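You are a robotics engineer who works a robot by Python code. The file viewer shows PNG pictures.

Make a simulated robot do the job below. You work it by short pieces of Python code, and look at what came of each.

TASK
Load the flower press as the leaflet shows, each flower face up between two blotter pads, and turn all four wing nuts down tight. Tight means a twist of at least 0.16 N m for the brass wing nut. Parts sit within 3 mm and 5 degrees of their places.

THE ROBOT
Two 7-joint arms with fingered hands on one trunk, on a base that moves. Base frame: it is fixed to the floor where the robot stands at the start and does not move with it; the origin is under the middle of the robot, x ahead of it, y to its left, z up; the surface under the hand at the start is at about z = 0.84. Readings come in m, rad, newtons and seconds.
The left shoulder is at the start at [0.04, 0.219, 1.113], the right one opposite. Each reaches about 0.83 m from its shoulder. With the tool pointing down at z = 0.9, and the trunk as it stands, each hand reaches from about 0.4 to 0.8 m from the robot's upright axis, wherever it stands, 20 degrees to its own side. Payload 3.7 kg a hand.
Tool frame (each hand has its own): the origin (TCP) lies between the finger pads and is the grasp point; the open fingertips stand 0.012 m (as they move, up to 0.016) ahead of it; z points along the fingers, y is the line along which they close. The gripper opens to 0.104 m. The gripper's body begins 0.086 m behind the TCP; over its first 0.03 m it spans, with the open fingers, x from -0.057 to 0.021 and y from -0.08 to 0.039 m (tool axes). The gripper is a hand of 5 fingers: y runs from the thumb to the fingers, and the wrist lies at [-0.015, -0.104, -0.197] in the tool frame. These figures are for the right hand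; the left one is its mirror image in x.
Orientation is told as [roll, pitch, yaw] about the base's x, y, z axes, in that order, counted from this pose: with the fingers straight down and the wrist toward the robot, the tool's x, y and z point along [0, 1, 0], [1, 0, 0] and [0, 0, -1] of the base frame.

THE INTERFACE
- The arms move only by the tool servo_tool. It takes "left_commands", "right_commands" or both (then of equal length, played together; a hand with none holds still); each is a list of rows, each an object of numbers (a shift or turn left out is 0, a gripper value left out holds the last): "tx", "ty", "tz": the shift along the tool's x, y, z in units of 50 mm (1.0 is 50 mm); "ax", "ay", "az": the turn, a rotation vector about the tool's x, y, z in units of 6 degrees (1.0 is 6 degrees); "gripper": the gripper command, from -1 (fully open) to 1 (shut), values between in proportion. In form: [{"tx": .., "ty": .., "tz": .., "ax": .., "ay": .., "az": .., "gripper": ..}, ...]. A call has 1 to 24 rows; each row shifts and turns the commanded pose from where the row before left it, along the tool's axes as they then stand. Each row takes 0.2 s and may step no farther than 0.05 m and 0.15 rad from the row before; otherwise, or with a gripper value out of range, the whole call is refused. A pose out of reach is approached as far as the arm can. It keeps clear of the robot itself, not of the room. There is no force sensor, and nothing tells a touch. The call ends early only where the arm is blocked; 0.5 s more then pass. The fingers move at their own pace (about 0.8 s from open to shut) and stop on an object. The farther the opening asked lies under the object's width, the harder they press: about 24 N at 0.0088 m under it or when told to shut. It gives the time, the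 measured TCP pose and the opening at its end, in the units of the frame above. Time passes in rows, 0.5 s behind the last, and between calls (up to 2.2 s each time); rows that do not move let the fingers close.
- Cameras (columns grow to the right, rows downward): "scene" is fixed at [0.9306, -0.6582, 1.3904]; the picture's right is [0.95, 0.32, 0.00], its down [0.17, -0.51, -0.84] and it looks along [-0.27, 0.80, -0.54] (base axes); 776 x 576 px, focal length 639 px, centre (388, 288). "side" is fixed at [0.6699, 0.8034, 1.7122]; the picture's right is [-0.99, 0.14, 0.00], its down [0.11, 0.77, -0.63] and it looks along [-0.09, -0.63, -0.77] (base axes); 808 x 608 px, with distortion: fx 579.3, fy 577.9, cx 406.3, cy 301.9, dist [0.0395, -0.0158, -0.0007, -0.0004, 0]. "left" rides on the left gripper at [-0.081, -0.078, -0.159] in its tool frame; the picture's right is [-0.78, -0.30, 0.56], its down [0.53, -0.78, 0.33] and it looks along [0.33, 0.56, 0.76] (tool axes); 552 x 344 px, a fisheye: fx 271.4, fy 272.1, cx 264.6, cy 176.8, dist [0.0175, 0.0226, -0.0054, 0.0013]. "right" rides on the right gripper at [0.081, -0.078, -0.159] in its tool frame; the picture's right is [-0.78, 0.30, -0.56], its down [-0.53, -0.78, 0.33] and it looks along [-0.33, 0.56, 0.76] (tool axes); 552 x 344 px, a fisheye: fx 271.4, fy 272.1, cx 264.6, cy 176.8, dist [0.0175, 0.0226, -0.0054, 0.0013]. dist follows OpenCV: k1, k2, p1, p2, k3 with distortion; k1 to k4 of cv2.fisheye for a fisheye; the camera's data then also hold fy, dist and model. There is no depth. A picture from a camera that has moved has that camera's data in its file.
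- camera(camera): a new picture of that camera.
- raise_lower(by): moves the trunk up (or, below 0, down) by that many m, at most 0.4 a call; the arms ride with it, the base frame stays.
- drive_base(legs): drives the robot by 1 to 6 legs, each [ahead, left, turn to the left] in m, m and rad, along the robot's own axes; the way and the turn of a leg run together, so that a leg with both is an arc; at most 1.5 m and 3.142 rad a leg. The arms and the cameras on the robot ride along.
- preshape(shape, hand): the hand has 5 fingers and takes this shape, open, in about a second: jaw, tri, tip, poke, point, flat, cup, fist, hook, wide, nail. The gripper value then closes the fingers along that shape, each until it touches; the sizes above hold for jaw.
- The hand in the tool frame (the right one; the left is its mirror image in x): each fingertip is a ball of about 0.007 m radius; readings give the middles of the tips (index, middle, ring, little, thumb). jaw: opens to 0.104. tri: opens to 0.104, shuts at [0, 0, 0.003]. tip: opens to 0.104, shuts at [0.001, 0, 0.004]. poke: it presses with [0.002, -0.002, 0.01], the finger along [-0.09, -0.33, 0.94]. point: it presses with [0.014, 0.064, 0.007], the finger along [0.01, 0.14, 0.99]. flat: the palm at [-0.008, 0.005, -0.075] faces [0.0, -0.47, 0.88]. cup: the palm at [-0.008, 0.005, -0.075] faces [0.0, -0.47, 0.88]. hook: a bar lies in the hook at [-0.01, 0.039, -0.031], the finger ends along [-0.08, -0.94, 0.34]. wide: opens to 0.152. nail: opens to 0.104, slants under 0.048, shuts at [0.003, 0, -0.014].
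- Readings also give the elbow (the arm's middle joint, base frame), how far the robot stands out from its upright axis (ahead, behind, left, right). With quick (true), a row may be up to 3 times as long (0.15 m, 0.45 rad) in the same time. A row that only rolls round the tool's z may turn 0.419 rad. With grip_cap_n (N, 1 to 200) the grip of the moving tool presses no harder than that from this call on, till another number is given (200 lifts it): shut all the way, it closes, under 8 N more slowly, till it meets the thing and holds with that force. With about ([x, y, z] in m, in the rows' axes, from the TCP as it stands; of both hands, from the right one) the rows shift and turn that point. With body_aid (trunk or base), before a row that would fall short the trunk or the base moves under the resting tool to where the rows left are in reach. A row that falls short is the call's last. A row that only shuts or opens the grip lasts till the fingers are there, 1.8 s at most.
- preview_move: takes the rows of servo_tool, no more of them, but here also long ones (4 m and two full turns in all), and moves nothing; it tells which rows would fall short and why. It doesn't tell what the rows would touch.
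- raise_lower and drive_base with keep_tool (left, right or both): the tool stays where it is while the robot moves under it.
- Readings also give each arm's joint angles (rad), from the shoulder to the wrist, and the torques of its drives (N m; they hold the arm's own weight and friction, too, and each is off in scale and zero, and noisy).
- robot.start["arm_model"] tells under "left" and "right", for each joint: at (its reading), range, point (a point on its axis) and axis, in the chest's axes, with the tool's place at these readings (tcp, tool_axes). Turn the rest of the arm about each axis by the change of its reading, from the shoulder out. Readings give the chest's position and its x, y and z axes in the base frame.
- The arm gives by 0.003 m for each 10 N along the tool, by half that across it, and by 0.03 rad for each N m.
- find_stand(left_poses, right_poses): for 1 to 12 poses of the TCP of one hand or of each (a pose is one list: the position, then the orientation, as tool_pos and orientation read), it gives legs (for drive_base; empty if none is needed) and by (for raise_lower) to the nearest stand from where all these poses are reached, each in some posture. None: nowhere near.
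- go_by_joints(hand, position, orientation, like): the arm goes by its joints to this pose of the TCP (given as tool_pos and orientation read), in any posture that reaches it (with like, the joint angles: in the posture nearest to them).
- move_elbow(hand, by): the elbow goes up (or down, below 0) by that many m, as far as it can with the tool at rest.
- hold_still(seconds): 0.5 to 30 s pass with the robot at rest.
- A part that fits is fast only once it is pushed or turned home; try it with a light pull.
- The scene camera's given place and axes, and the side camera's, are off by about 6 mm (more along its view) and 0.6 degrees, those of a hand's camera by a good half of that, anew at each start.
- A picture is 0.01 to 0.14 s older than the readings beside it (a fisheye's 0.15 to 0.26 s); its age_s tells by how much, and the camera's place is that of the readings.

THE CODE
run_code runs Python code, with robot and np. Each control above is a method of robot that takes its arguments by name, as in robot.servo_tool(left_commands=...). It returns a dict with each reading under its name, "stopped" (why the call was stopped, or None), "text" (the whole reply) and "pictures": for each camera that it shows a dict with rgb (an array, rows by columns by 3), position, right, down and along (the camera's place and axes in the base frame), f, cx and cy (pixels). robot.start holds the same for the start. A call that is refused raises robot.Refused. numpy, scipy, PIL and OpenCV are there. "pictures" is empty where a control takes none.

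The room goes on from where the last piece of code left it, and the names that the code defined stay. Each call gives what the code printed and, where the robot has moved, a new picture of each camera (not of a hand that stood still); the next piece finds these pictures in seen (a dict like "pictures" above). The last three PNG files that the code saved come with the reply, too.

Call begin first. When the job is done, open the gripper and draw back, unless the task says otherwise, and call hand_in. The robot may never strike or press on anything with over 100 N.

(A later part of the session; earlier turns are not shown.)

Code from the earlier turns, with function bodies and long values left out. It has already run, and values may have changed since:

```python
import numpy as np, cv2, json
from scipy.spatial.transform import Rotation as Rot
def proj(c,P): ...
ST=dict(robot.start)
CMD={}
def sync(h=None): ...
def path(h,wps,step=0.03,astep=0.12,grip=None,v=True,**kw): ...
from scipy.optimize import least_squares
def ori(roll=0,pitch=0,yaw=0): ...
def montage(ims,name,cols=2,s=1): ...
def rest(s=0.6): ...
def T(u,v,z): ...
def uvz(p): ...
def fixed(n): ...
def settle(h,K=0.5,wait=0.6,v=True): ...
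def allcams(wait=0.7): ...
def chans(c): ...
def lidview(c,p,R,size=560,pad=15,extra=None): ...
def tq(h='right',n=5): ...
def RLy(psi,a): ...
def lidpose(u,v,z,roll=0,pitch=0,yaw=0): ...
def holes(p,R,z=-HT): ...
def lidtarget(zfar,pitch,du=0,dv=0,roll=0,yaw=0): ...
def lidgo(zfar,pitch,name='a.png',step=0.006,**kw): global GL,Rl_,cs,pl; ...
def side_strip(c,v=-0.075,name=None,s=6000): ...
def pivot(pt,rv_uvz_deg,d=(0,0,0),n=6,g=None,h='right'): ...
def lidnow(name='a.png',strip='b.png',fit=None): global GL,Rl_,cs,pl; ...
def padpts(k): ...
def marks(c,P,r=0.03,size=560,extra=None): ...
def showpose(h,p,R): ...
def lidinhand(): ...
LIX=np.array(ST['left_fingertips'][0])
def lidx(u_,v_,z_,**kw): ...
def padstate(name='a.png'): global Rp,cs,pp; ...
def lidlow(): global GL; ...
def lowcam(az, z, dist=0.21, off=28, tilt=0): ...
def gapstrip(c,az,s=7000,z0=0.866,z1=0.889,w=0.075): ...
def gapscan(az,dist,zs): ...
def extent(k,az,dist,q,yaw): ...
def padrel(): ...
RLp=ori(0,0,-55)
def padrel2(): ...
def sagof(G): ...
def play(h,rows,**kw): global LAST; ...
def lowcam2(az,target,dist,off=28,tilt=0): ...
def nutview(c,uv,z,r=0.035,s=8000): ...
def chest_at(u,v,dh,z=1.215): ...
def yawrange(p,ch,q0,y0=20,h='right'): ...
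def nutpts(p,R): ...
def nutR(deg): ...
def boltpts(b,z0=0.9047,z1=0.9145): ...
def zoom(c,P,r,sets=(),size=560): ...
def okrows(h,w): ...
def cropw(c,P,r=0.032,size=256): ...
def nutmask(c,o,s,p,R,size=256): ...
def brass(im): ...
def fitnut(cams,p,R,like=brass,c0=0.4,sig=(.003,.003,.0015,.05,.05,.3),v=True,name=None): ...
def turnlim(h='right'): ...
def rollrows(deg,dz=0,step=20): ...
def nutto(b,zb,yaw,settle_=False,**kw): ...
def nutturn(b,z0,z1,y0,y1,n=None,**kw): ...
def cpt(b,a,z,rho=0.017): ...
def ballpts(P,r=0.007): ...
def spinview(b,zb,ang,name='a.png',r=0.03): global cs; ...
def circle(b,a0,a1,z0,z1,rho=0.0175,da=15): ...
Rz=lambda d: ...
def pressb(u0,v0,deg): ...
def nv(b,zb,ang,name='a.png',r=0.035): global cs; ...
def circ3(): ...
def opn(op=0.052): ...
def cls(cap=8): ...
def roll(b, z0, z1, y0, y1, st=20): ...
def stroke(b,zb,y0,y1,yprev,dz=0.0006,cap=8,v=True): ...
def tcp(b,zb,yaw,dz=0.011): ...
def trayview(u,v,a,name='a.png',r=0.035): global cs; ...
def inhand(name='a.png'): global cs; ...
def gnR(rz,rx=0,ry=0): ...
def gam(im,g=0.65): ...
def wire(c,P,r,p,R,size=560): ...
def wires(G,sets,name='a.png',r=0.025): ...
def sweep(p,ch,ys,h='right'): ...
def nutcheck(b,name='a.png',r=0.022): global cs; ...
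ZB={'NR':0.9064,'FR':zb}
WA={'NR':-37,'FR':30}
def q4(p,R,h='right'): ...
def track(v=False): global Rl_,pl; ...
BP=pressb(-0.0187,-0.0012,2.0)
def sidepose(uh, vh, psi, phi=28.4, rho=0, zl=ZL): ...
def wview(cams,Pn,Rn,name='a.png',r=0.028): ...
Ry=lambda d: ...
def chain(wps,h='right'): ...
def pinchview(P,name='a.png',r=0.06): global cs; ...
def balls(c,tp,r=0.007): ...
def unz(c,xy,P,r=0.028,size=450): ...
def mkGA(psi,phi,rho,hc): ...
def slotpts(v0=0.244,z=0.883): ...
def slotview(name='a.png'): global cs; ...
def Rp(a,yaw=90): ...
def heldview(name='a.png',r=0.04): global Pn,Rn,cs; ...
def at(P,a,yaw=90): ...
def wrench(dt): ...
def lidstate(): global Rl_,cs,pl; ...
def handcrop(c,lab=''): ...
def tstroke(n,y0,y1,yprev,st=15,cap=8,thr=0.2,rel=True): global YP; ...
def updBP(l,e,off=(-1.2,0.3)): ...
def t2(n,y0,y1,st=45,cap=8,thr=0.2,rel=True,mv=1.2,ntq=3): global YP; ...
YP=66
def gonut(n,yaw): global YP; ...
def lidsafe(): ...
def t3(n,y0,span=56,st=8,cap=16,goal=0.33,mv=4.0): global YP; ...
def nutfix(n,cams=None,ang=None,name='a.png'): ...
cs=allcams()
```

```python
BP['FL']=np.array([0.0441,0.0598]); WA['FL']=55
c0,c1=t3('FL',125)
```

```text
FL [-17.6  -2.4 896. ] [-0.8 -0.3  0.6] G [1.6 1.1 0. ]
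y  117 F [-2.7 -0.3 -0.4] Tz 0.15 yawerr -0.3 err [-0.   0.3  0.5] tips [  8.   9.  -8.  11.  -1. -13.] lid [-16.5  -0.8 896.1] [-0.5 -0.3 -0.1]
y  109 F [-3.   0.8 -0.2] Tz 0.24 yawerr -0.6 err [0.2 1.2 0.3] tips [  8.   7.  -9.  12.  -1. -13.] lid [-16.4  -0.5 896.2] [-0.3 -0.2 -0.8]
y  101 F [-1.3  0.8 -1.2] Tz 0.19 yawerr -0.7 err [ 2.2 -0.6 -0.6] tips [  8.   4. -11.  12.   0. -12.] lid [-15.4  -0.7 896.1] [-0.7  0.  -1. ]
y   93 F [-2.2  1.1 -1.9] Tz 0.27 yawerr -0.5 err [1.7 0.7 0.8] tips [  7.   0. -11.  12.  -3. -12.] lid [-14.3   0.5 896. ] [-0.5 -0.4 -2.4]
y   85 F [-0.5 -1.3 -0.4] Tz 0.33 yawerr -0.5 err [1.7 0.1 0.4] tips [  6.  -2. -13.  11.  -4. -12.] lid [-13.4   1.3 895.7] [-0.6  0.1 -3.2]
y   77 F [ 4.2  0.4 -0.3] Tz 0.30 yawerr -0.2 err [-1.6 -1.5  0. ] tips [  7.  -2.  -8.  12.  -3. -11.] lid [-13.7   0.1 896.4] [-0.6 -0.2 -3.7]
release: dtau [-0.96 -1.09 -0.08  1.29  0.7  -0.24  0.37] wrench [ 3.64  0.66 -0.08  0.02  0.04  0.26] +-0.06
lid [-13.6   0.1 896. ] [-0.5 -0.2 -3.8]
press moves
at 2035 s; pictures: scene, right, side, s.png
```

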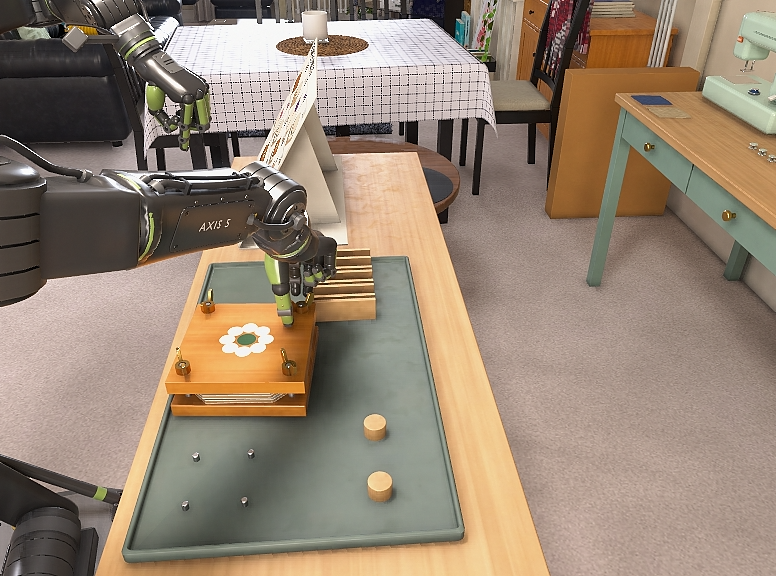

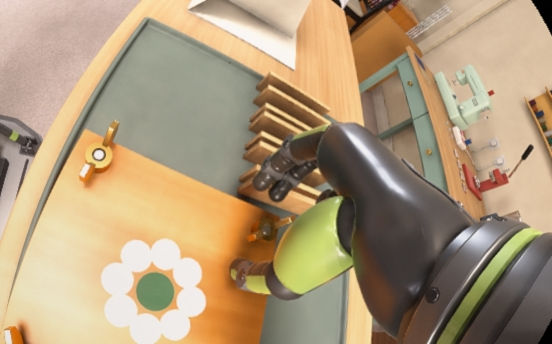

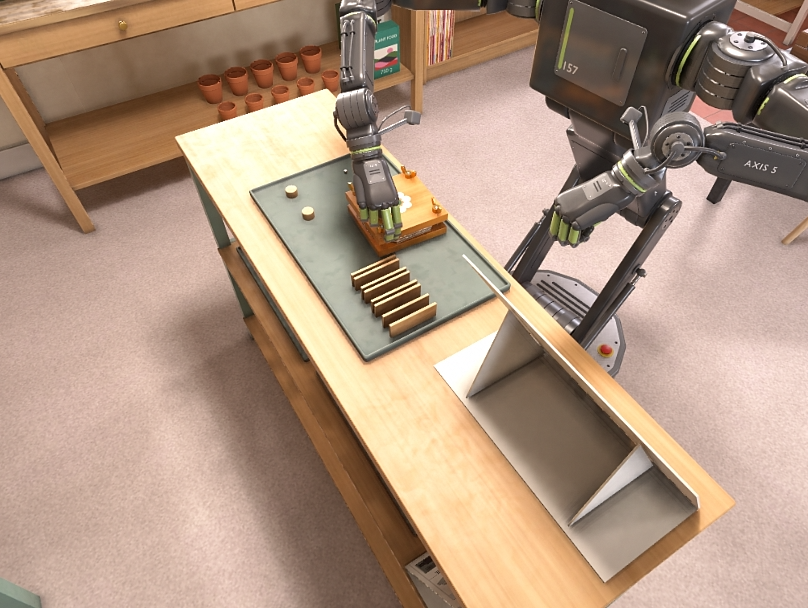

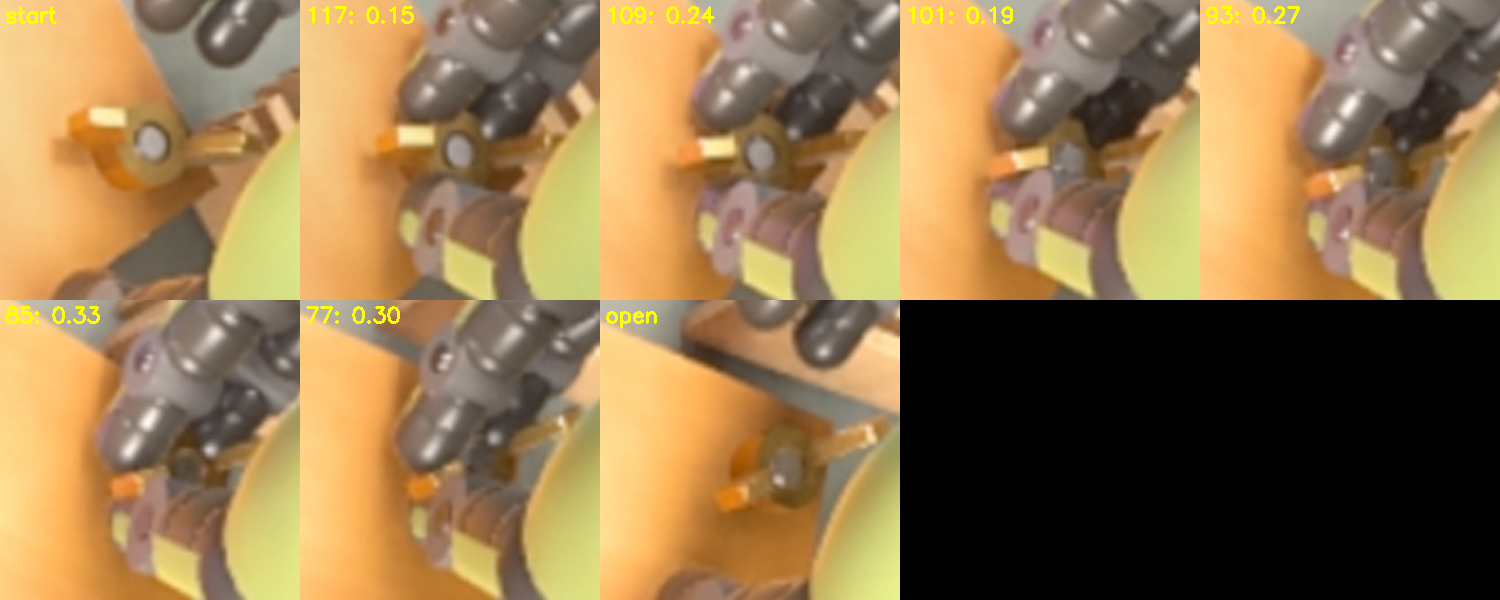

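```python
WA['FL']=35
print(RLp, LIX); print(np.array(ST['left_fingertips']))
sc,sd=cs[1],cs[2]
def tri2(obs):
    f=lambda P: np.concatenate([proj(c,P)[0]-uv for c,uv in obs]); s=least_squares(f,T(0,0.4,1.0)); return uvz(s.x).round(3),s.fun.round(1)
print('leaflet top right corner',tri2([(sc,(316,39)),(sd,(463,256))]),tri2([(sc,(316,39)),(sd,(698,497))]))
print('leaflet base',tri2([(sc,(347,244)),(sd,(435,368))]),tri2([(sc,(240,246)),(sd,(512,298))]))
```

```text
[[ 0.5225  0.8527  0.    ]
 [ 0.8527 -0.5225  0.    ]
 [ 0.      0.     -1.    ]] [-0.002   0.0007  0.0031]
[[-0.0021 -0.0011  0.0025]
 [ 0.0083 -0.0042 -0.0469]
 [ 0.0248 -0.0063 -0.0545]
 [ 0.0374 -0.0076 -0.0608]
 [-0.0064 -0.0031 -0.0413]]
leaflet top right corner (array([0.104, 0.395, 1.169]), array([11.9,  5.8,  9.1, -6.8])) (array([0.073, 0.768, 1.1  ]), array([-1.9, -1. , -0.8,  0.7]))
leaflet base (array([0.12 , 0.352, 0.838]), array([-0.8, -0.3, -0.8,  0.4])) (array([-0.068,  0.315,  0.867]), array([-4.8, -2.3, -4.8,  3.6]))
at 2035 s; pictures: none, as the robot has not moved
```

```python
l,e=lidstate(); updBP(l,e,off=(-0.3,-0.3))
WA['NR']=122-5.3; WA['FR']=128-6.1; WA['NL']=93-7
print(BP)
def Rx(a): return Rot.from_euler('x',np.radians(a)).as_matrix()
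ok=gonut('NR',186)
RLp=ori(0,0,-70)@Rx(-25); LIX=np.array([-0.002,-0.0005,0.003])
w=[(T(-0.12,0.28,1.02),ori(0,0,-45)@Rx(-10)),(T(-0.04,0.14,0.99)-RLp@LIX,RLp),(T(-0.009,0.066,0.94)-RLp@LIX,RLp)]
sync('left'); chain(w+[(T(-0.009,0.066,0.908)-RLp@LIX,RLp)],'left')
print(okrows('left',w))
l,e=lidstate(); print(l,e); nutfix('NR')
```

```text
{'FR': array([ 0.0438, -0.0662]), 'FL': array([0.052 , 0.0575]), 'NR': array([-0.08  , -0.0579]), 'NL': array([-0.0717,  0.0658])}
right est [-78.  -58.2 916. ] err uvz [ 1.9 -0.3 -1.4] [0.05 0.11 0.48]
[ 1.07  1.13 -1.12  2.34  1.24 -0.91  0.25] 0.0 elbow [-0.383  0.618  1.157] wrist [-0.206  0.388  1.196]
[ 0.85  0.57 -0.95  1.86  1.48 -0.88 -0.48] 0.0 elbow [-0.286  0.512  1.049] wrist [-0.085  0.314  1.128]
[ 0.87  0.35 -1.08  1.63  1.37 -0.77 -0.51] 0.0 elbow [-0.253  0.451  1.032] wrist [-0.054  0.24   1.078]
[ 0.81  0.33 -1.08  1.57  1.38 -0.74 -0.6 ] 0.0 elbow [-0.262  0.445  1.017] wrist [-0.054  0.24   1.046]
True
[-13.3386   0.7626 895.6734] [-0.4551 -0.5452 -3.7263]
at 2043 s; pictures: scene, right, side, a.png
```

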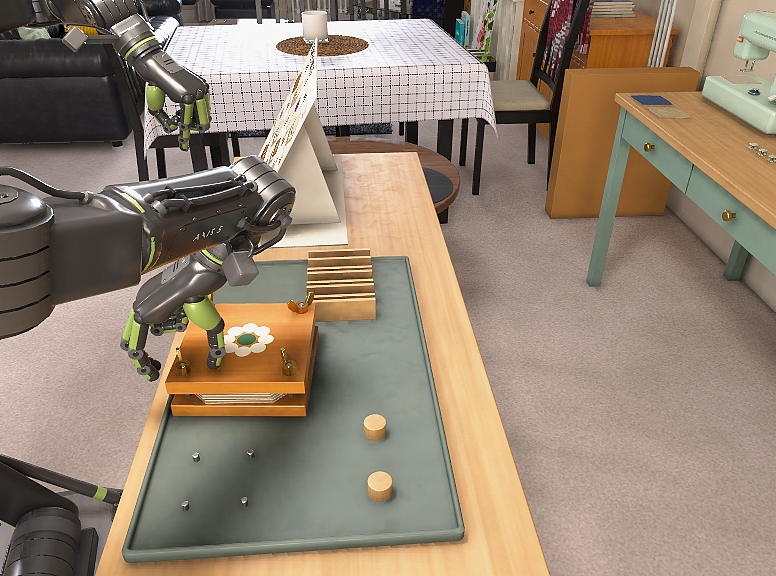

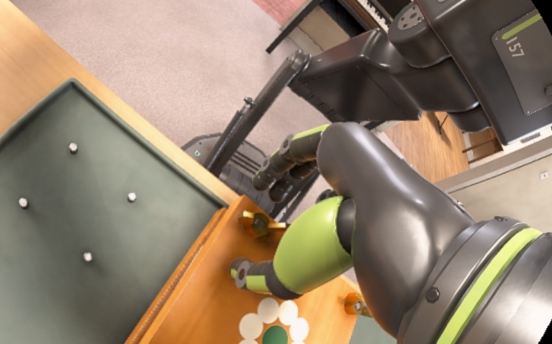

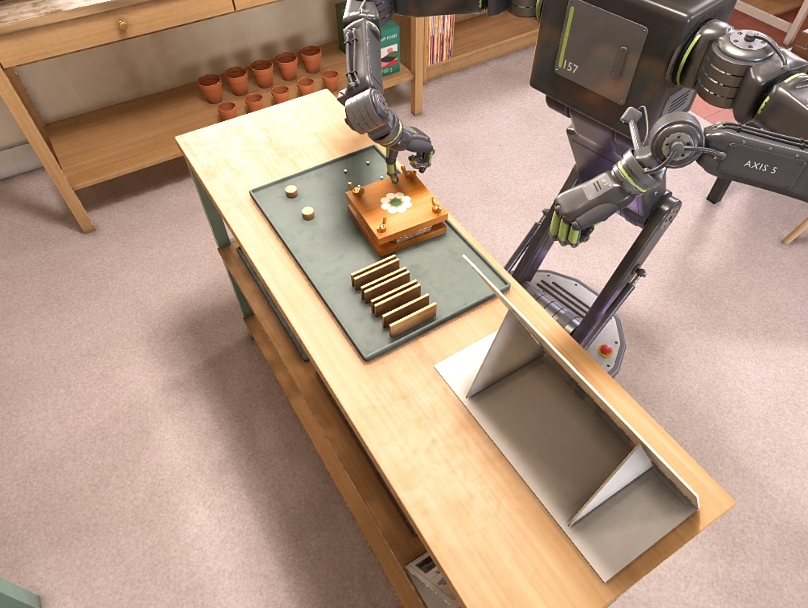

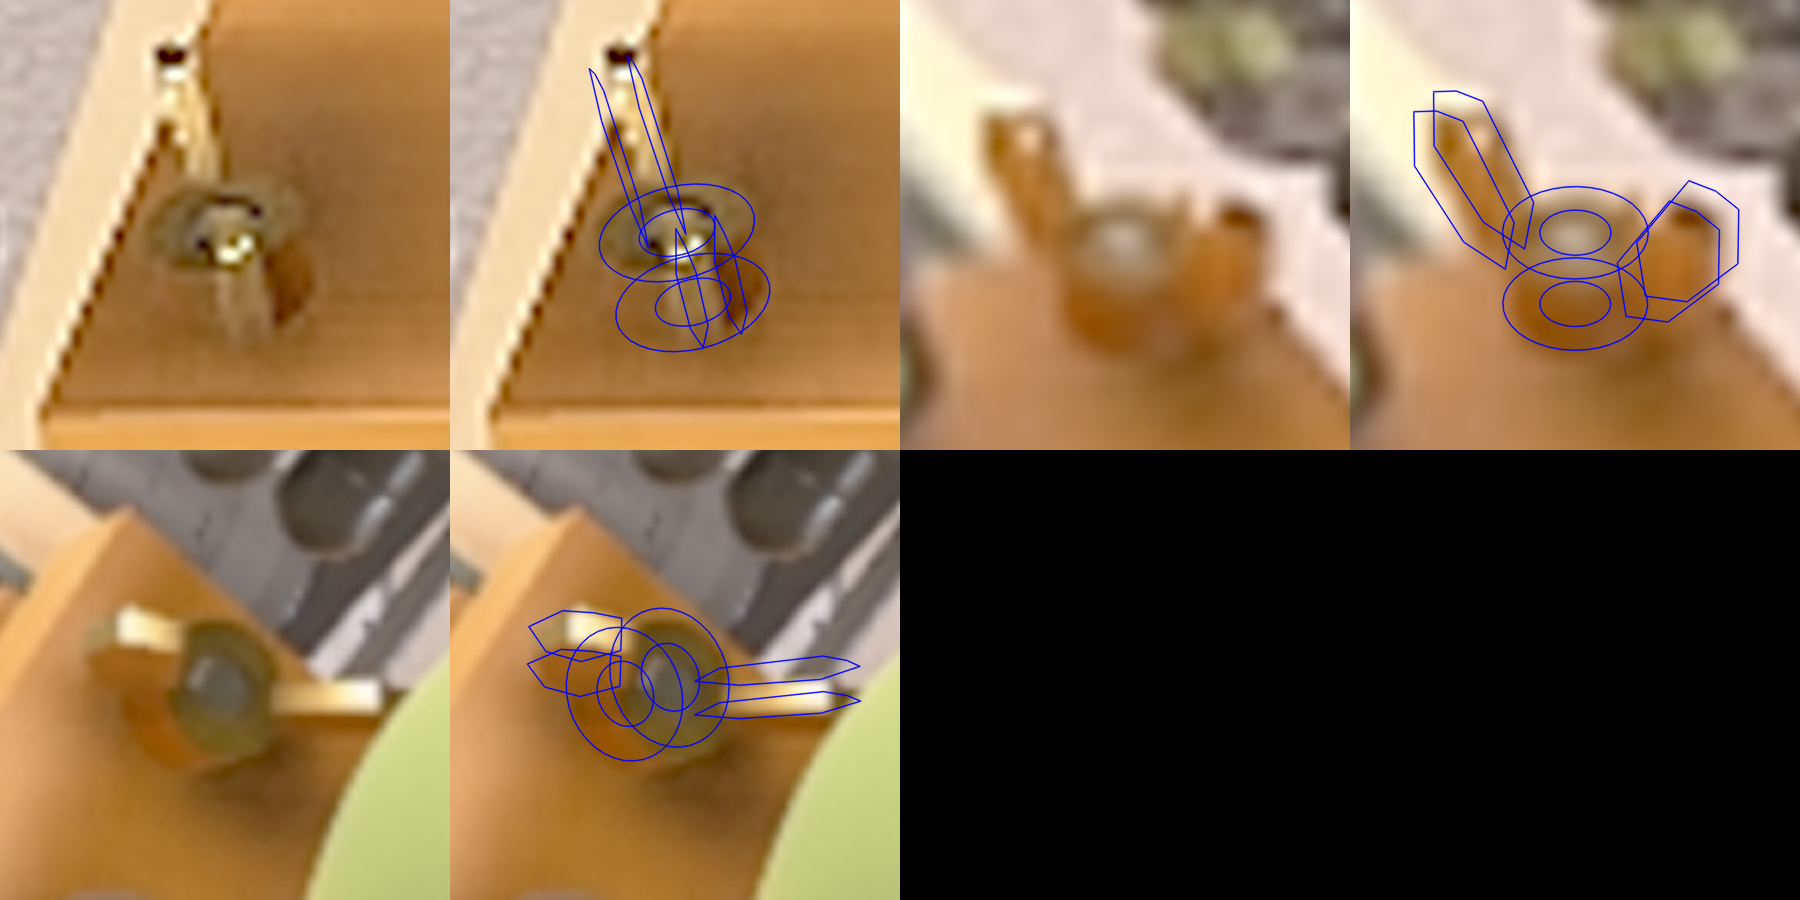

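```python
BP['NR']=np.array([-0.0792,-0.0571]); WA['NR']=115
if okrows('left',w):
    path('left',w); settle('left',0.8)
    lidx(-0.009,0.064,0.918,step=0.008); settle('left',0.6); lidx(-0.009,0.064,0.916); tl0=tq('left',5)[0]
    for z in(0.912,0.910,0.908):
        lidx(-0.009,0.064,z,step=0.002); tl=tq('left',4)[0]; settle('left',0); print(z,(tl-tl0).round(2),np.array(ST['left_fingertips'])[0])
    print(lidstate())
```

```text
left at [ 0.5354 -0.053   0.9428] err mm [ 1.2  0.7 -0.1] deg [ 0.02  0.09 -0.05] op 0.0
left est [ -6.5  67.2 943.1] err uvz [ 0.9 -0.3  0.1] [0.11 0.04 0.  ]
left est [ -7.3  66.4 921.3] err uvz [0.1 0.9 0.4] [0.11 0.06 0.06]
left est [ -6.5  65.2 916.1] err uvz [ 0.9 -0.2  1.1] [-0.3   0.15  0.09]
0.912 [-0.07  0.09 -0.09  0.1   0.    0.01 -0.01] [-0.0021 -0.0011  0.0025]
left est [ -7.1  65.5 914.3] err uvz [0.3 0.1 1.3] [-0.17  0.22  0.02]
0.91 [-0.34  0.07 -0.12  0.02  0.02 -0.04 -0.03] [-0.0023  0.0012  0.0033]
left est [ -7.   65.5 912.1] err uvz [0.4 0.  1.2] [-0.3   0.11  0.2 ]
0.908 [-1.32  0.08 -1.3  -0.53 -0.13 -0.43 -0.05] [-0.0025  0.0022  0.0036]
(array([-13.287 ,   0.264 , 895.6961]), array([-0.9089, -0.0875, -4.3721]))
at 2063 s; pictures: scene, left, side
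```

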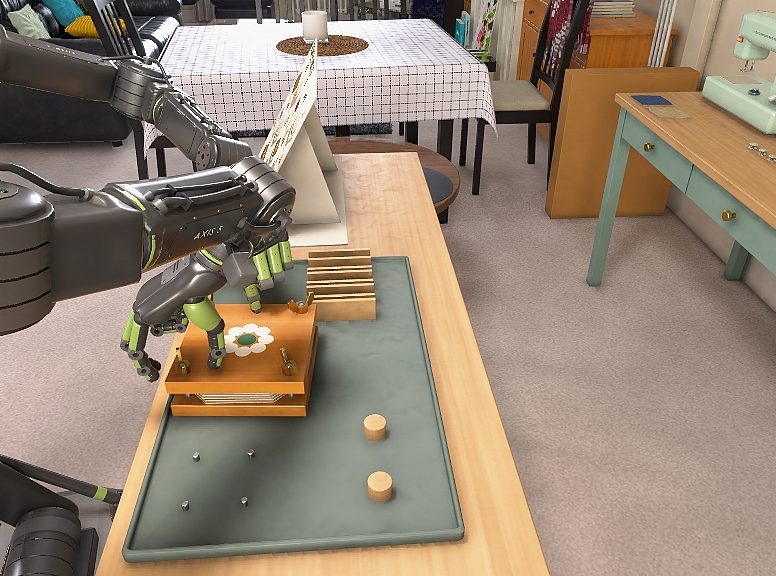

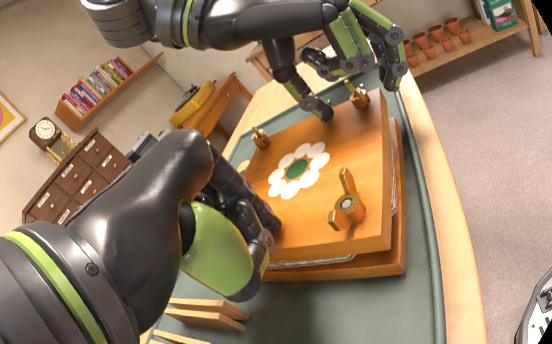

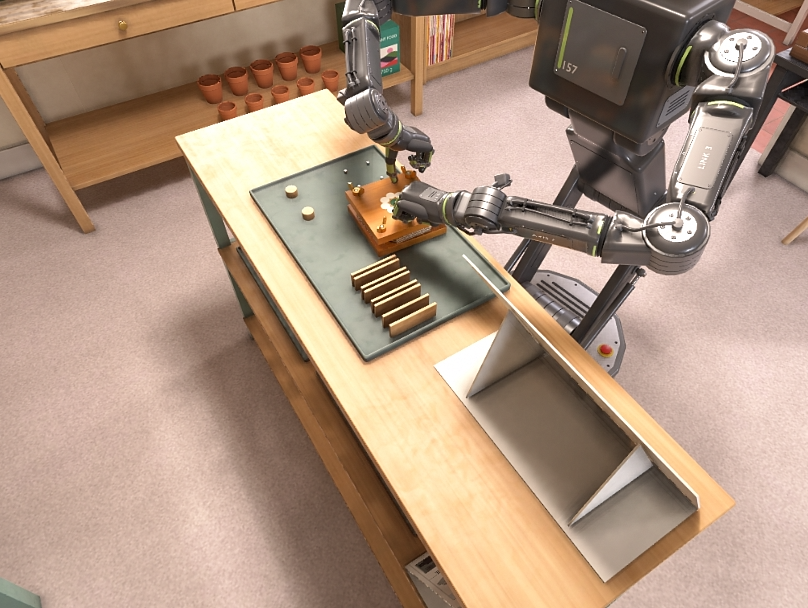

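```python
def sceneavg(n=4):
    a=[]
    for k in range(n): rest(0.5); a.append(fixed('scene')['rgb'].astype(np.float32))
    return np.mean(a,0)
lidx(-0.009,0.064,0.917,step=0.003); I0=sceneavg(); print(lidstate())
lidx(-0.009,0.064,0.9055,step=0.002); I1=sceneavg(); print(lidstate()); tl=tq('left',4)[0]; settle('left',0); print((tl-tl0).round(2),np.array(ST['left_fingertips'])[0])
def cr(I): return cv2.resize(np.uint8(np.clip(I[290:430,150:335],0,255)),None,fx=4,fy=4,interpolation=cv2.INTER_CUBIC)
montage([cr(I0),cr(I1),cr(128+3*(I1*I0.mean()/I1.mean()-I0))],'a.png')
def shift(I0,I1,x0,x1,y0,y1):
    a,b_=[np.float32(I[y0:y1,x0:x1].mean(2)) for I in(I0,I1)]; M=np.eye(2,3,dtype=np.float32)
    return cv2.findTransformECC(a,b_,M,cv2.MOTION_TRANSLATION,(3,100,1e-6),None,1)[1][:,2].round(2)
for nm,bx in dict(lidFR=(285,315,374,396),lidNR=(162,190,376,395),baseFR=(290,312,404,422),nutFR=(274,302,345,377),motif=(228,278,326,358)).items(): print(nm,shift(I0,I1,*bx))
```

```text
(array([-13.3953,   0.4819, 895.4349]), array([-0.4863,  0.009 , -4.2784]))
(array([-12.831 ,   0.756 , 895.7262]), array([-0.9955, -0.1232, -4.3332]))
left est [ -6.5  65.8 912.5] err uvz [0.9 0.3 4.1] [-0.55  0.06  0.16]
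[-2.35  0.53 -1.98 -0.97 -0.25 -0.65 -0.12] [-0.0021  0.0008  0.0028]
lidFR [ 0.12 -0.71]
lidNR [ 0.24 -1.16]
baseFR [-0.01 -0.01]
nutFR [0.02 0.03]
motif [ 0.43 -0.45]
at 2074 s; pictures: scene, side, a.png
```

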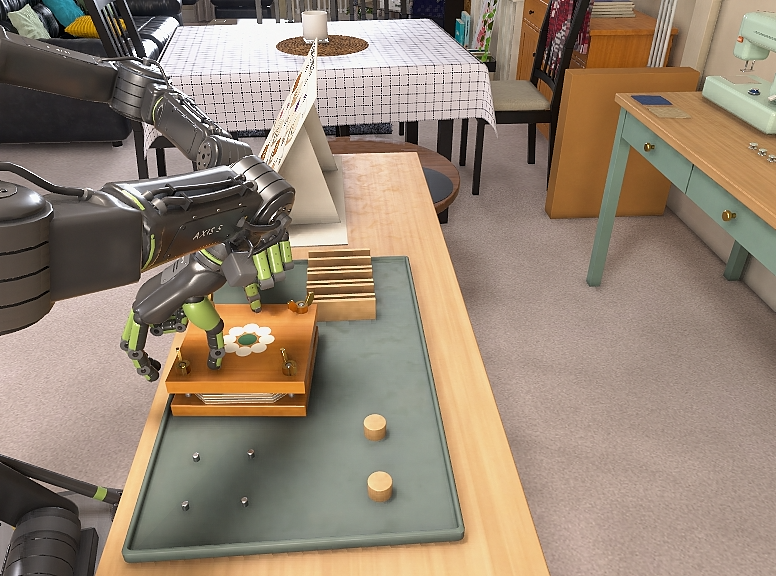

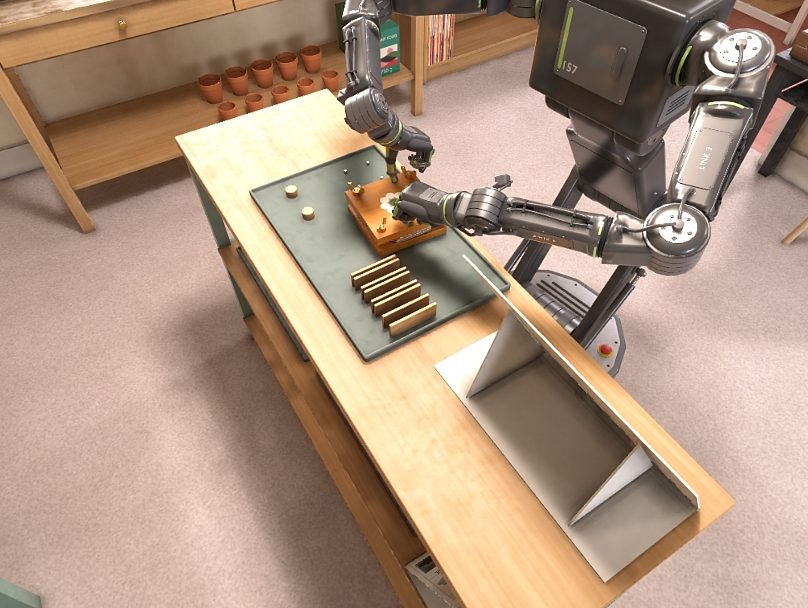

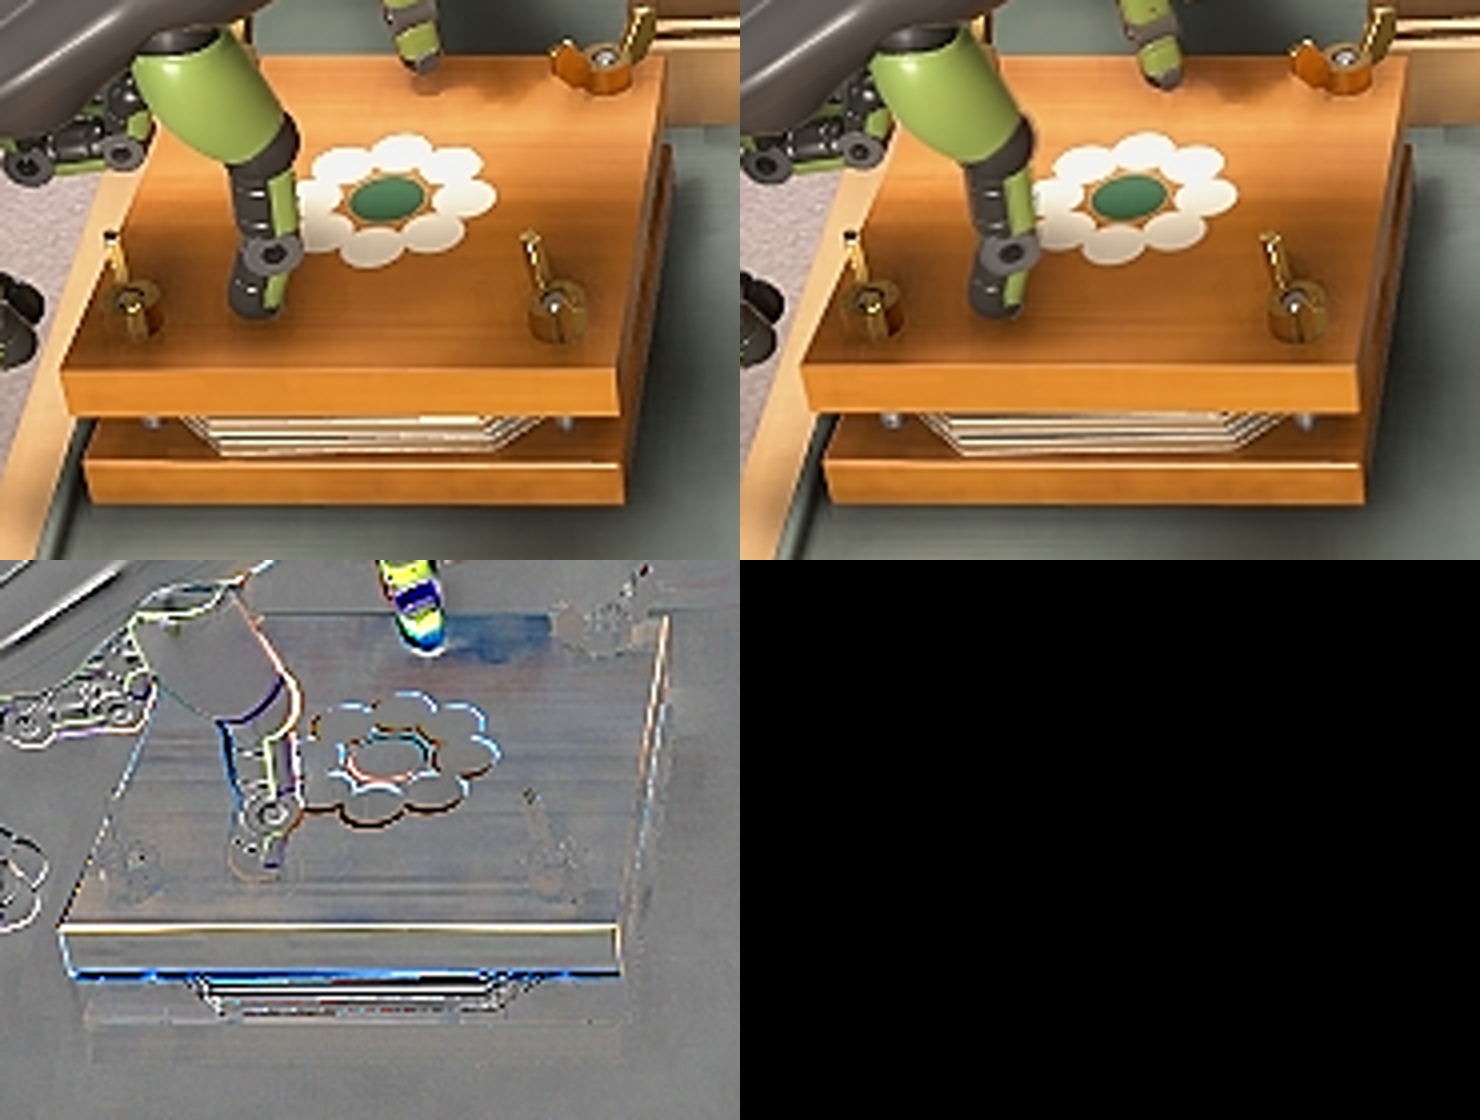

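```python
lidx(-0.009,0.064,0.917,step=0.002); lidx(-0.009,0.064,0.95,step=0.01)
w=[(T(0.052,0.0575,0.95)-RLp@LIX,RLp)]
chain(w,'left')
if okrows('left',w):
    path('left',w); settle('left',0.7); lidx(0.052,0.0575,0.936,step=0.005); settle('left',0.5)
def lview(n,name='a.png'):
    global cs
    cs=allcams(); pt,Rt=cs[0]['te']; tp=pt+Rt@np.array(ST['left_fingertips'])[0]
    print('left tip rel',((uvz(tp)-np.r_[BP[n],ZB[n]])*1e3).round(1))
    montage([gam(zoom(c,T(*BP[n],0.922),0.035,[nutpts(T(*BP[n],ZB[n]),nutR(WA[n])),tp[None]]),0.8) for c in cs],name)
ZB={k:0.9060 for k in ZB}
lview('FL')
```

```text
[ 0.99  0.22 -1.1   1.33  1.55 -0.78 -0.69] 0.0 elbow [-0.217  0.418  1.058] wrist [0.007 0.231 1.088]
left at [ 0.5929 -0.0357  0.9525] err mm [-0.7  1.5 -0.4] deg [-0.21  0.16  0.08] op 0.0
left est [ 54.8  59.2 952.4] err uvz [ 1.2  0.2 -0.5] [-0.2   0.2   0.12]
left est [ 53.1  57.9 939.2] err uvz [-0.5 -1.   0.3] [-0.24  0.18  0.09]
left tip rel [ 0.1 -2.4 29.9]
at 2081 s; pictures: scene, left, side, a.png
```

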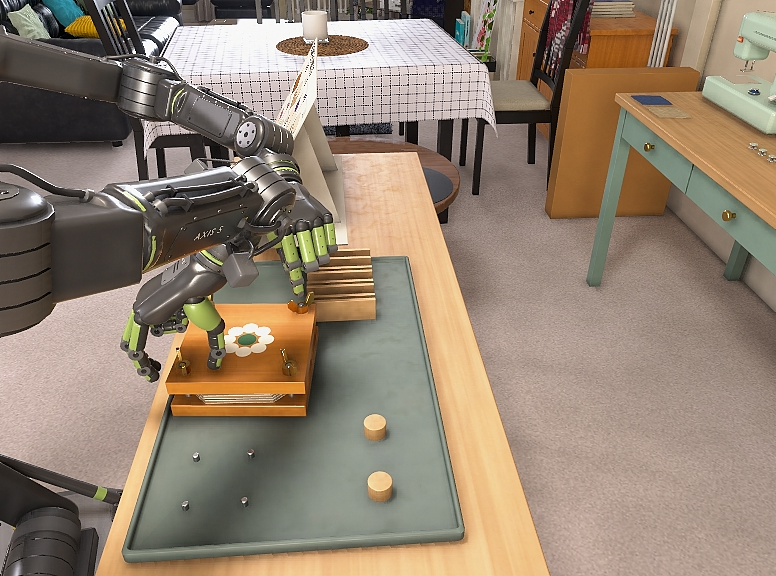

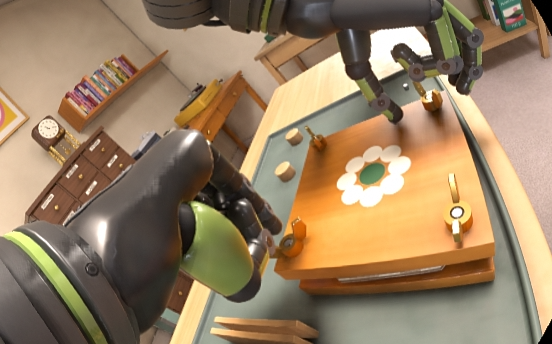

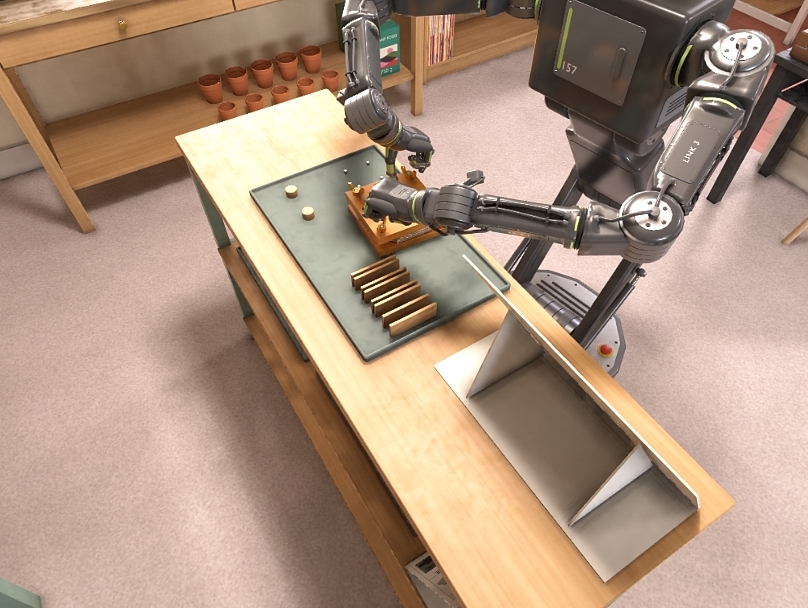

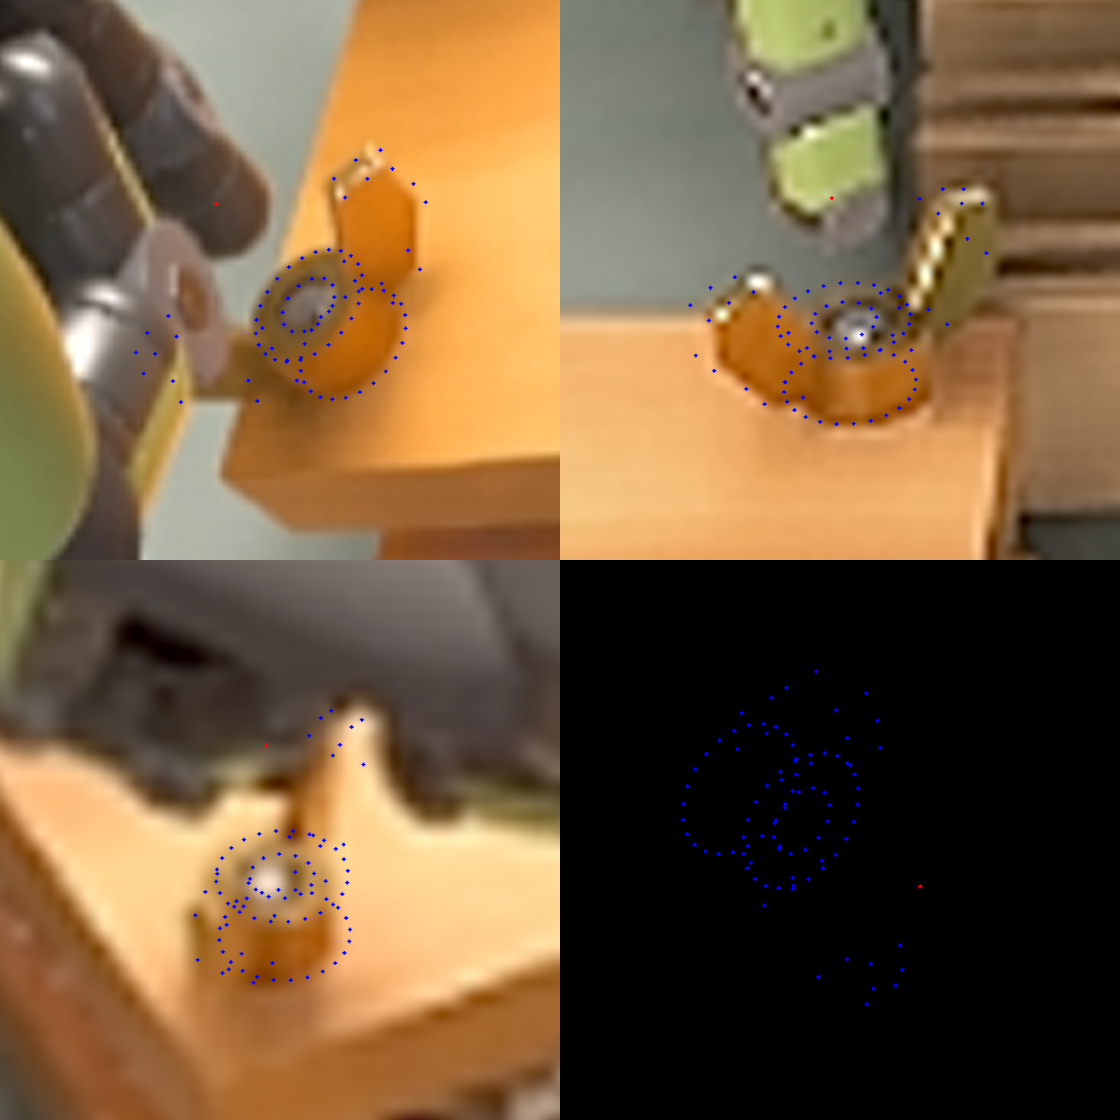

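```python
BP['FL']=np.array([0.0531,0.0575])
def lhold(n,dv=0.0012):
    u,v=BP[n]; v=v+dv
    lidx(u,v,0.928,step=0.004); settle('left',0.6); lidx(u,v,0.927); tl0=tq('left',4)[0]
    for z in(0.921,0.918,0.916):
        lidx(u,v,z,step=0.002); tl=tq('left',3)[0]; settle('left',0); print(z,(tl-tl0).round(2),np.array(ST['left_fingertips'])[0])
        if (tl-tl0)[0]<-2.6: break
    lview(n); print(lidstate())
lhold('FL')
```

```text
left est [ 55.   59.4 931.6] err uvz [ 0.3 -0.8  0.7] [ 0.33 -0.37  0.02]
left est [ 54.3  60.4 925.1] err uvz [-0.4  0.3  1.2] [-0.14  0.25  0.02]
0.921 [-0.03 -0.04 -0.11 -0.23  0.02 -0.04 -0.03] [-0.002   0.0007  0.004 ]
left est [ 55.1  60.3 924.1] err uvz [0.4 0.1 3.1] [-0.24  0.06  0.19]
0.918 [-1.87 -0.3  -1.61 -0.26 -0.16 -0.5  -0.02] [-0.0017 -0.0003  0.0016]
left est [ 57.8  59.7 925.3] err uvz [ 3.1 -0.4  6.3] [-0.54 -0.08  0.4 ]
0.916 [-3.92  1.93 -3.51 -1.73 -0.67 -1.36 -0.13] [-0.0057 -0.005   0.0016]
left tip rel [-3.3  7.2 14.3]
(array([-13.1476,   1.8896, 895.5392]), array([-0.3622, -0.3756, -4.6275]))
at 2095 s; pictures: scene, left, side, a.png
```

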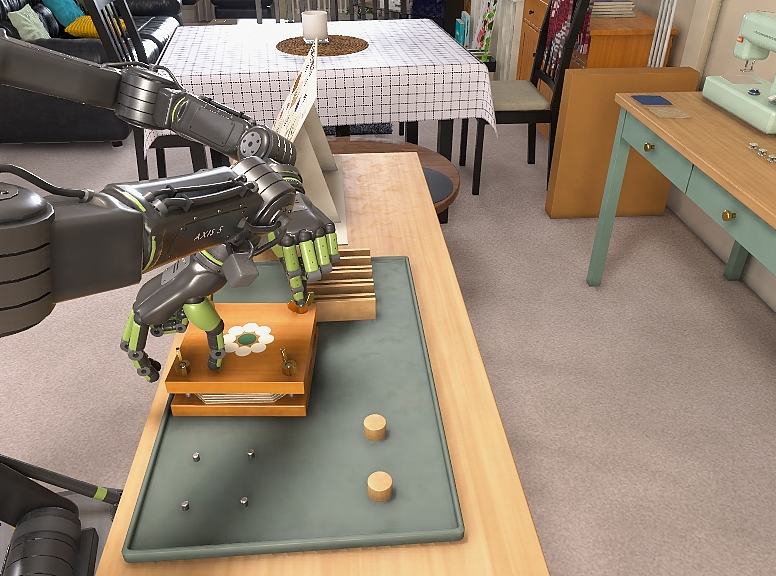

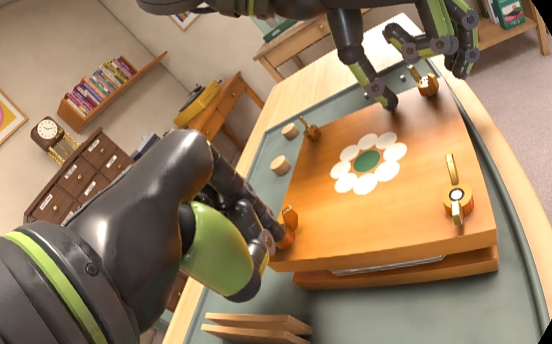

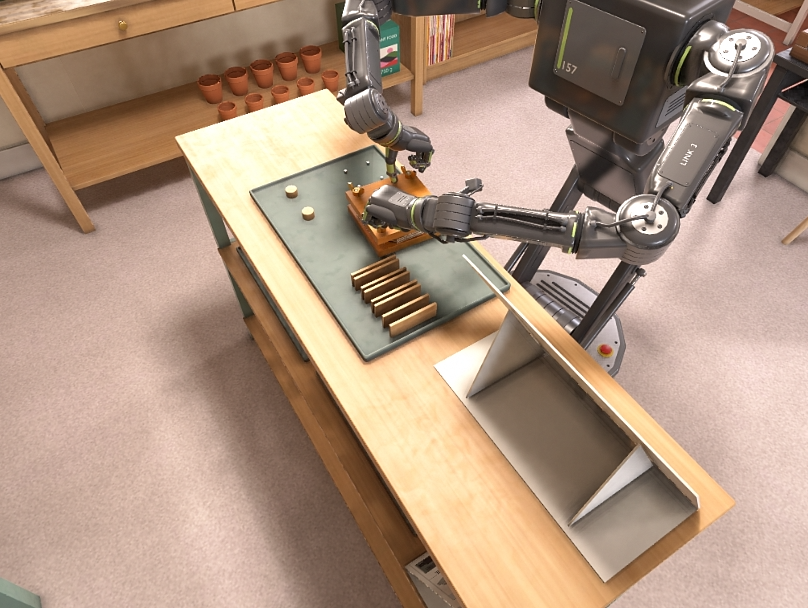

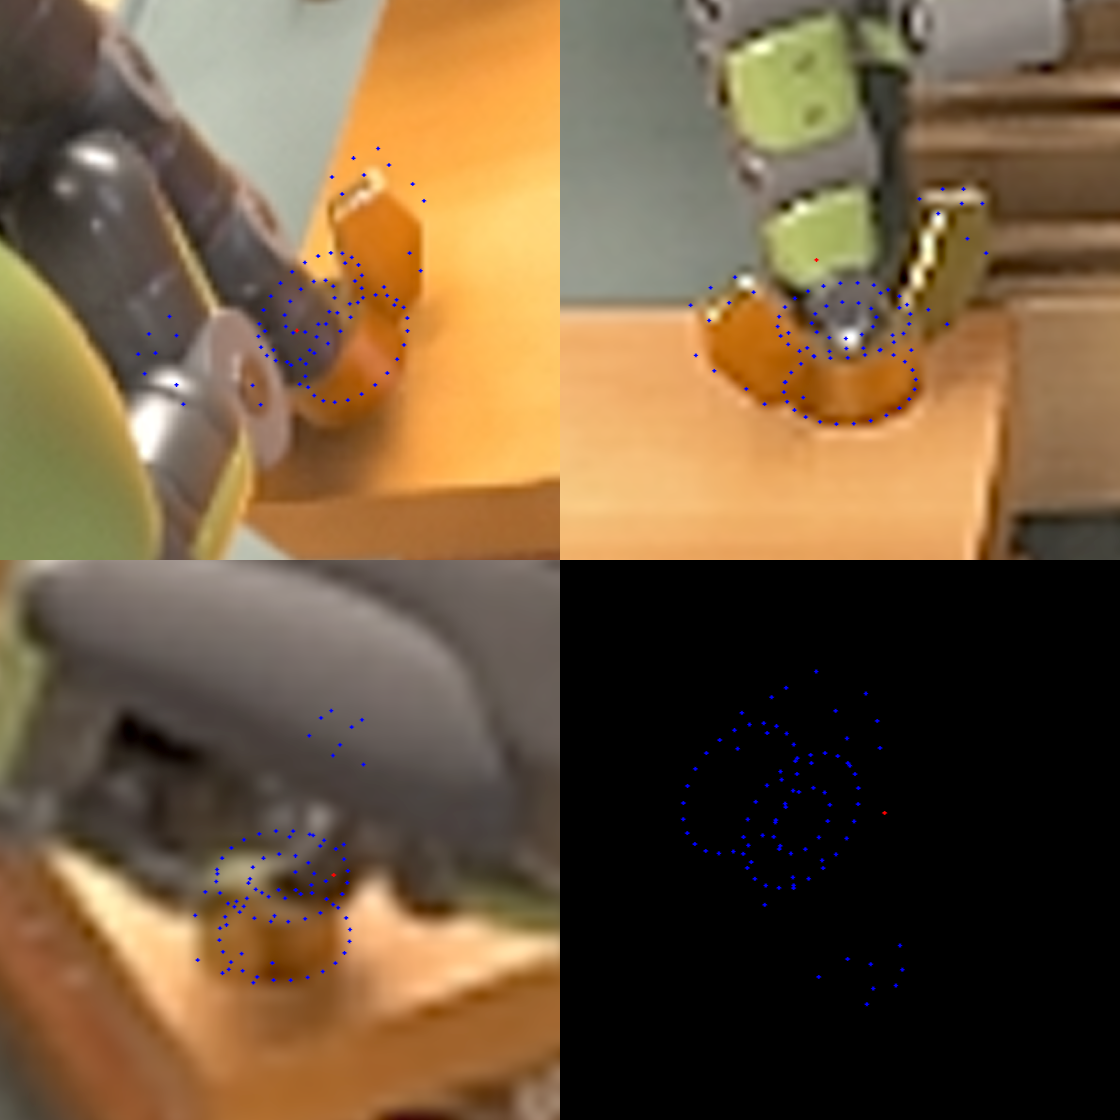

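```python
BP['NR']=np.array([-0.0793,-0.0560])
cs=allcams(); nutfix('NR'); print(np.array(ST['left_fingertips'])[0], ST['left_joint torques'])
```

```text
[-0.0033 -0.0064  0.0012] [12.8, 0.53, 5.41, 0.92, -0.38, 0.63, -0.3]
at 2096 s; pictures: scene, side, a.png
```

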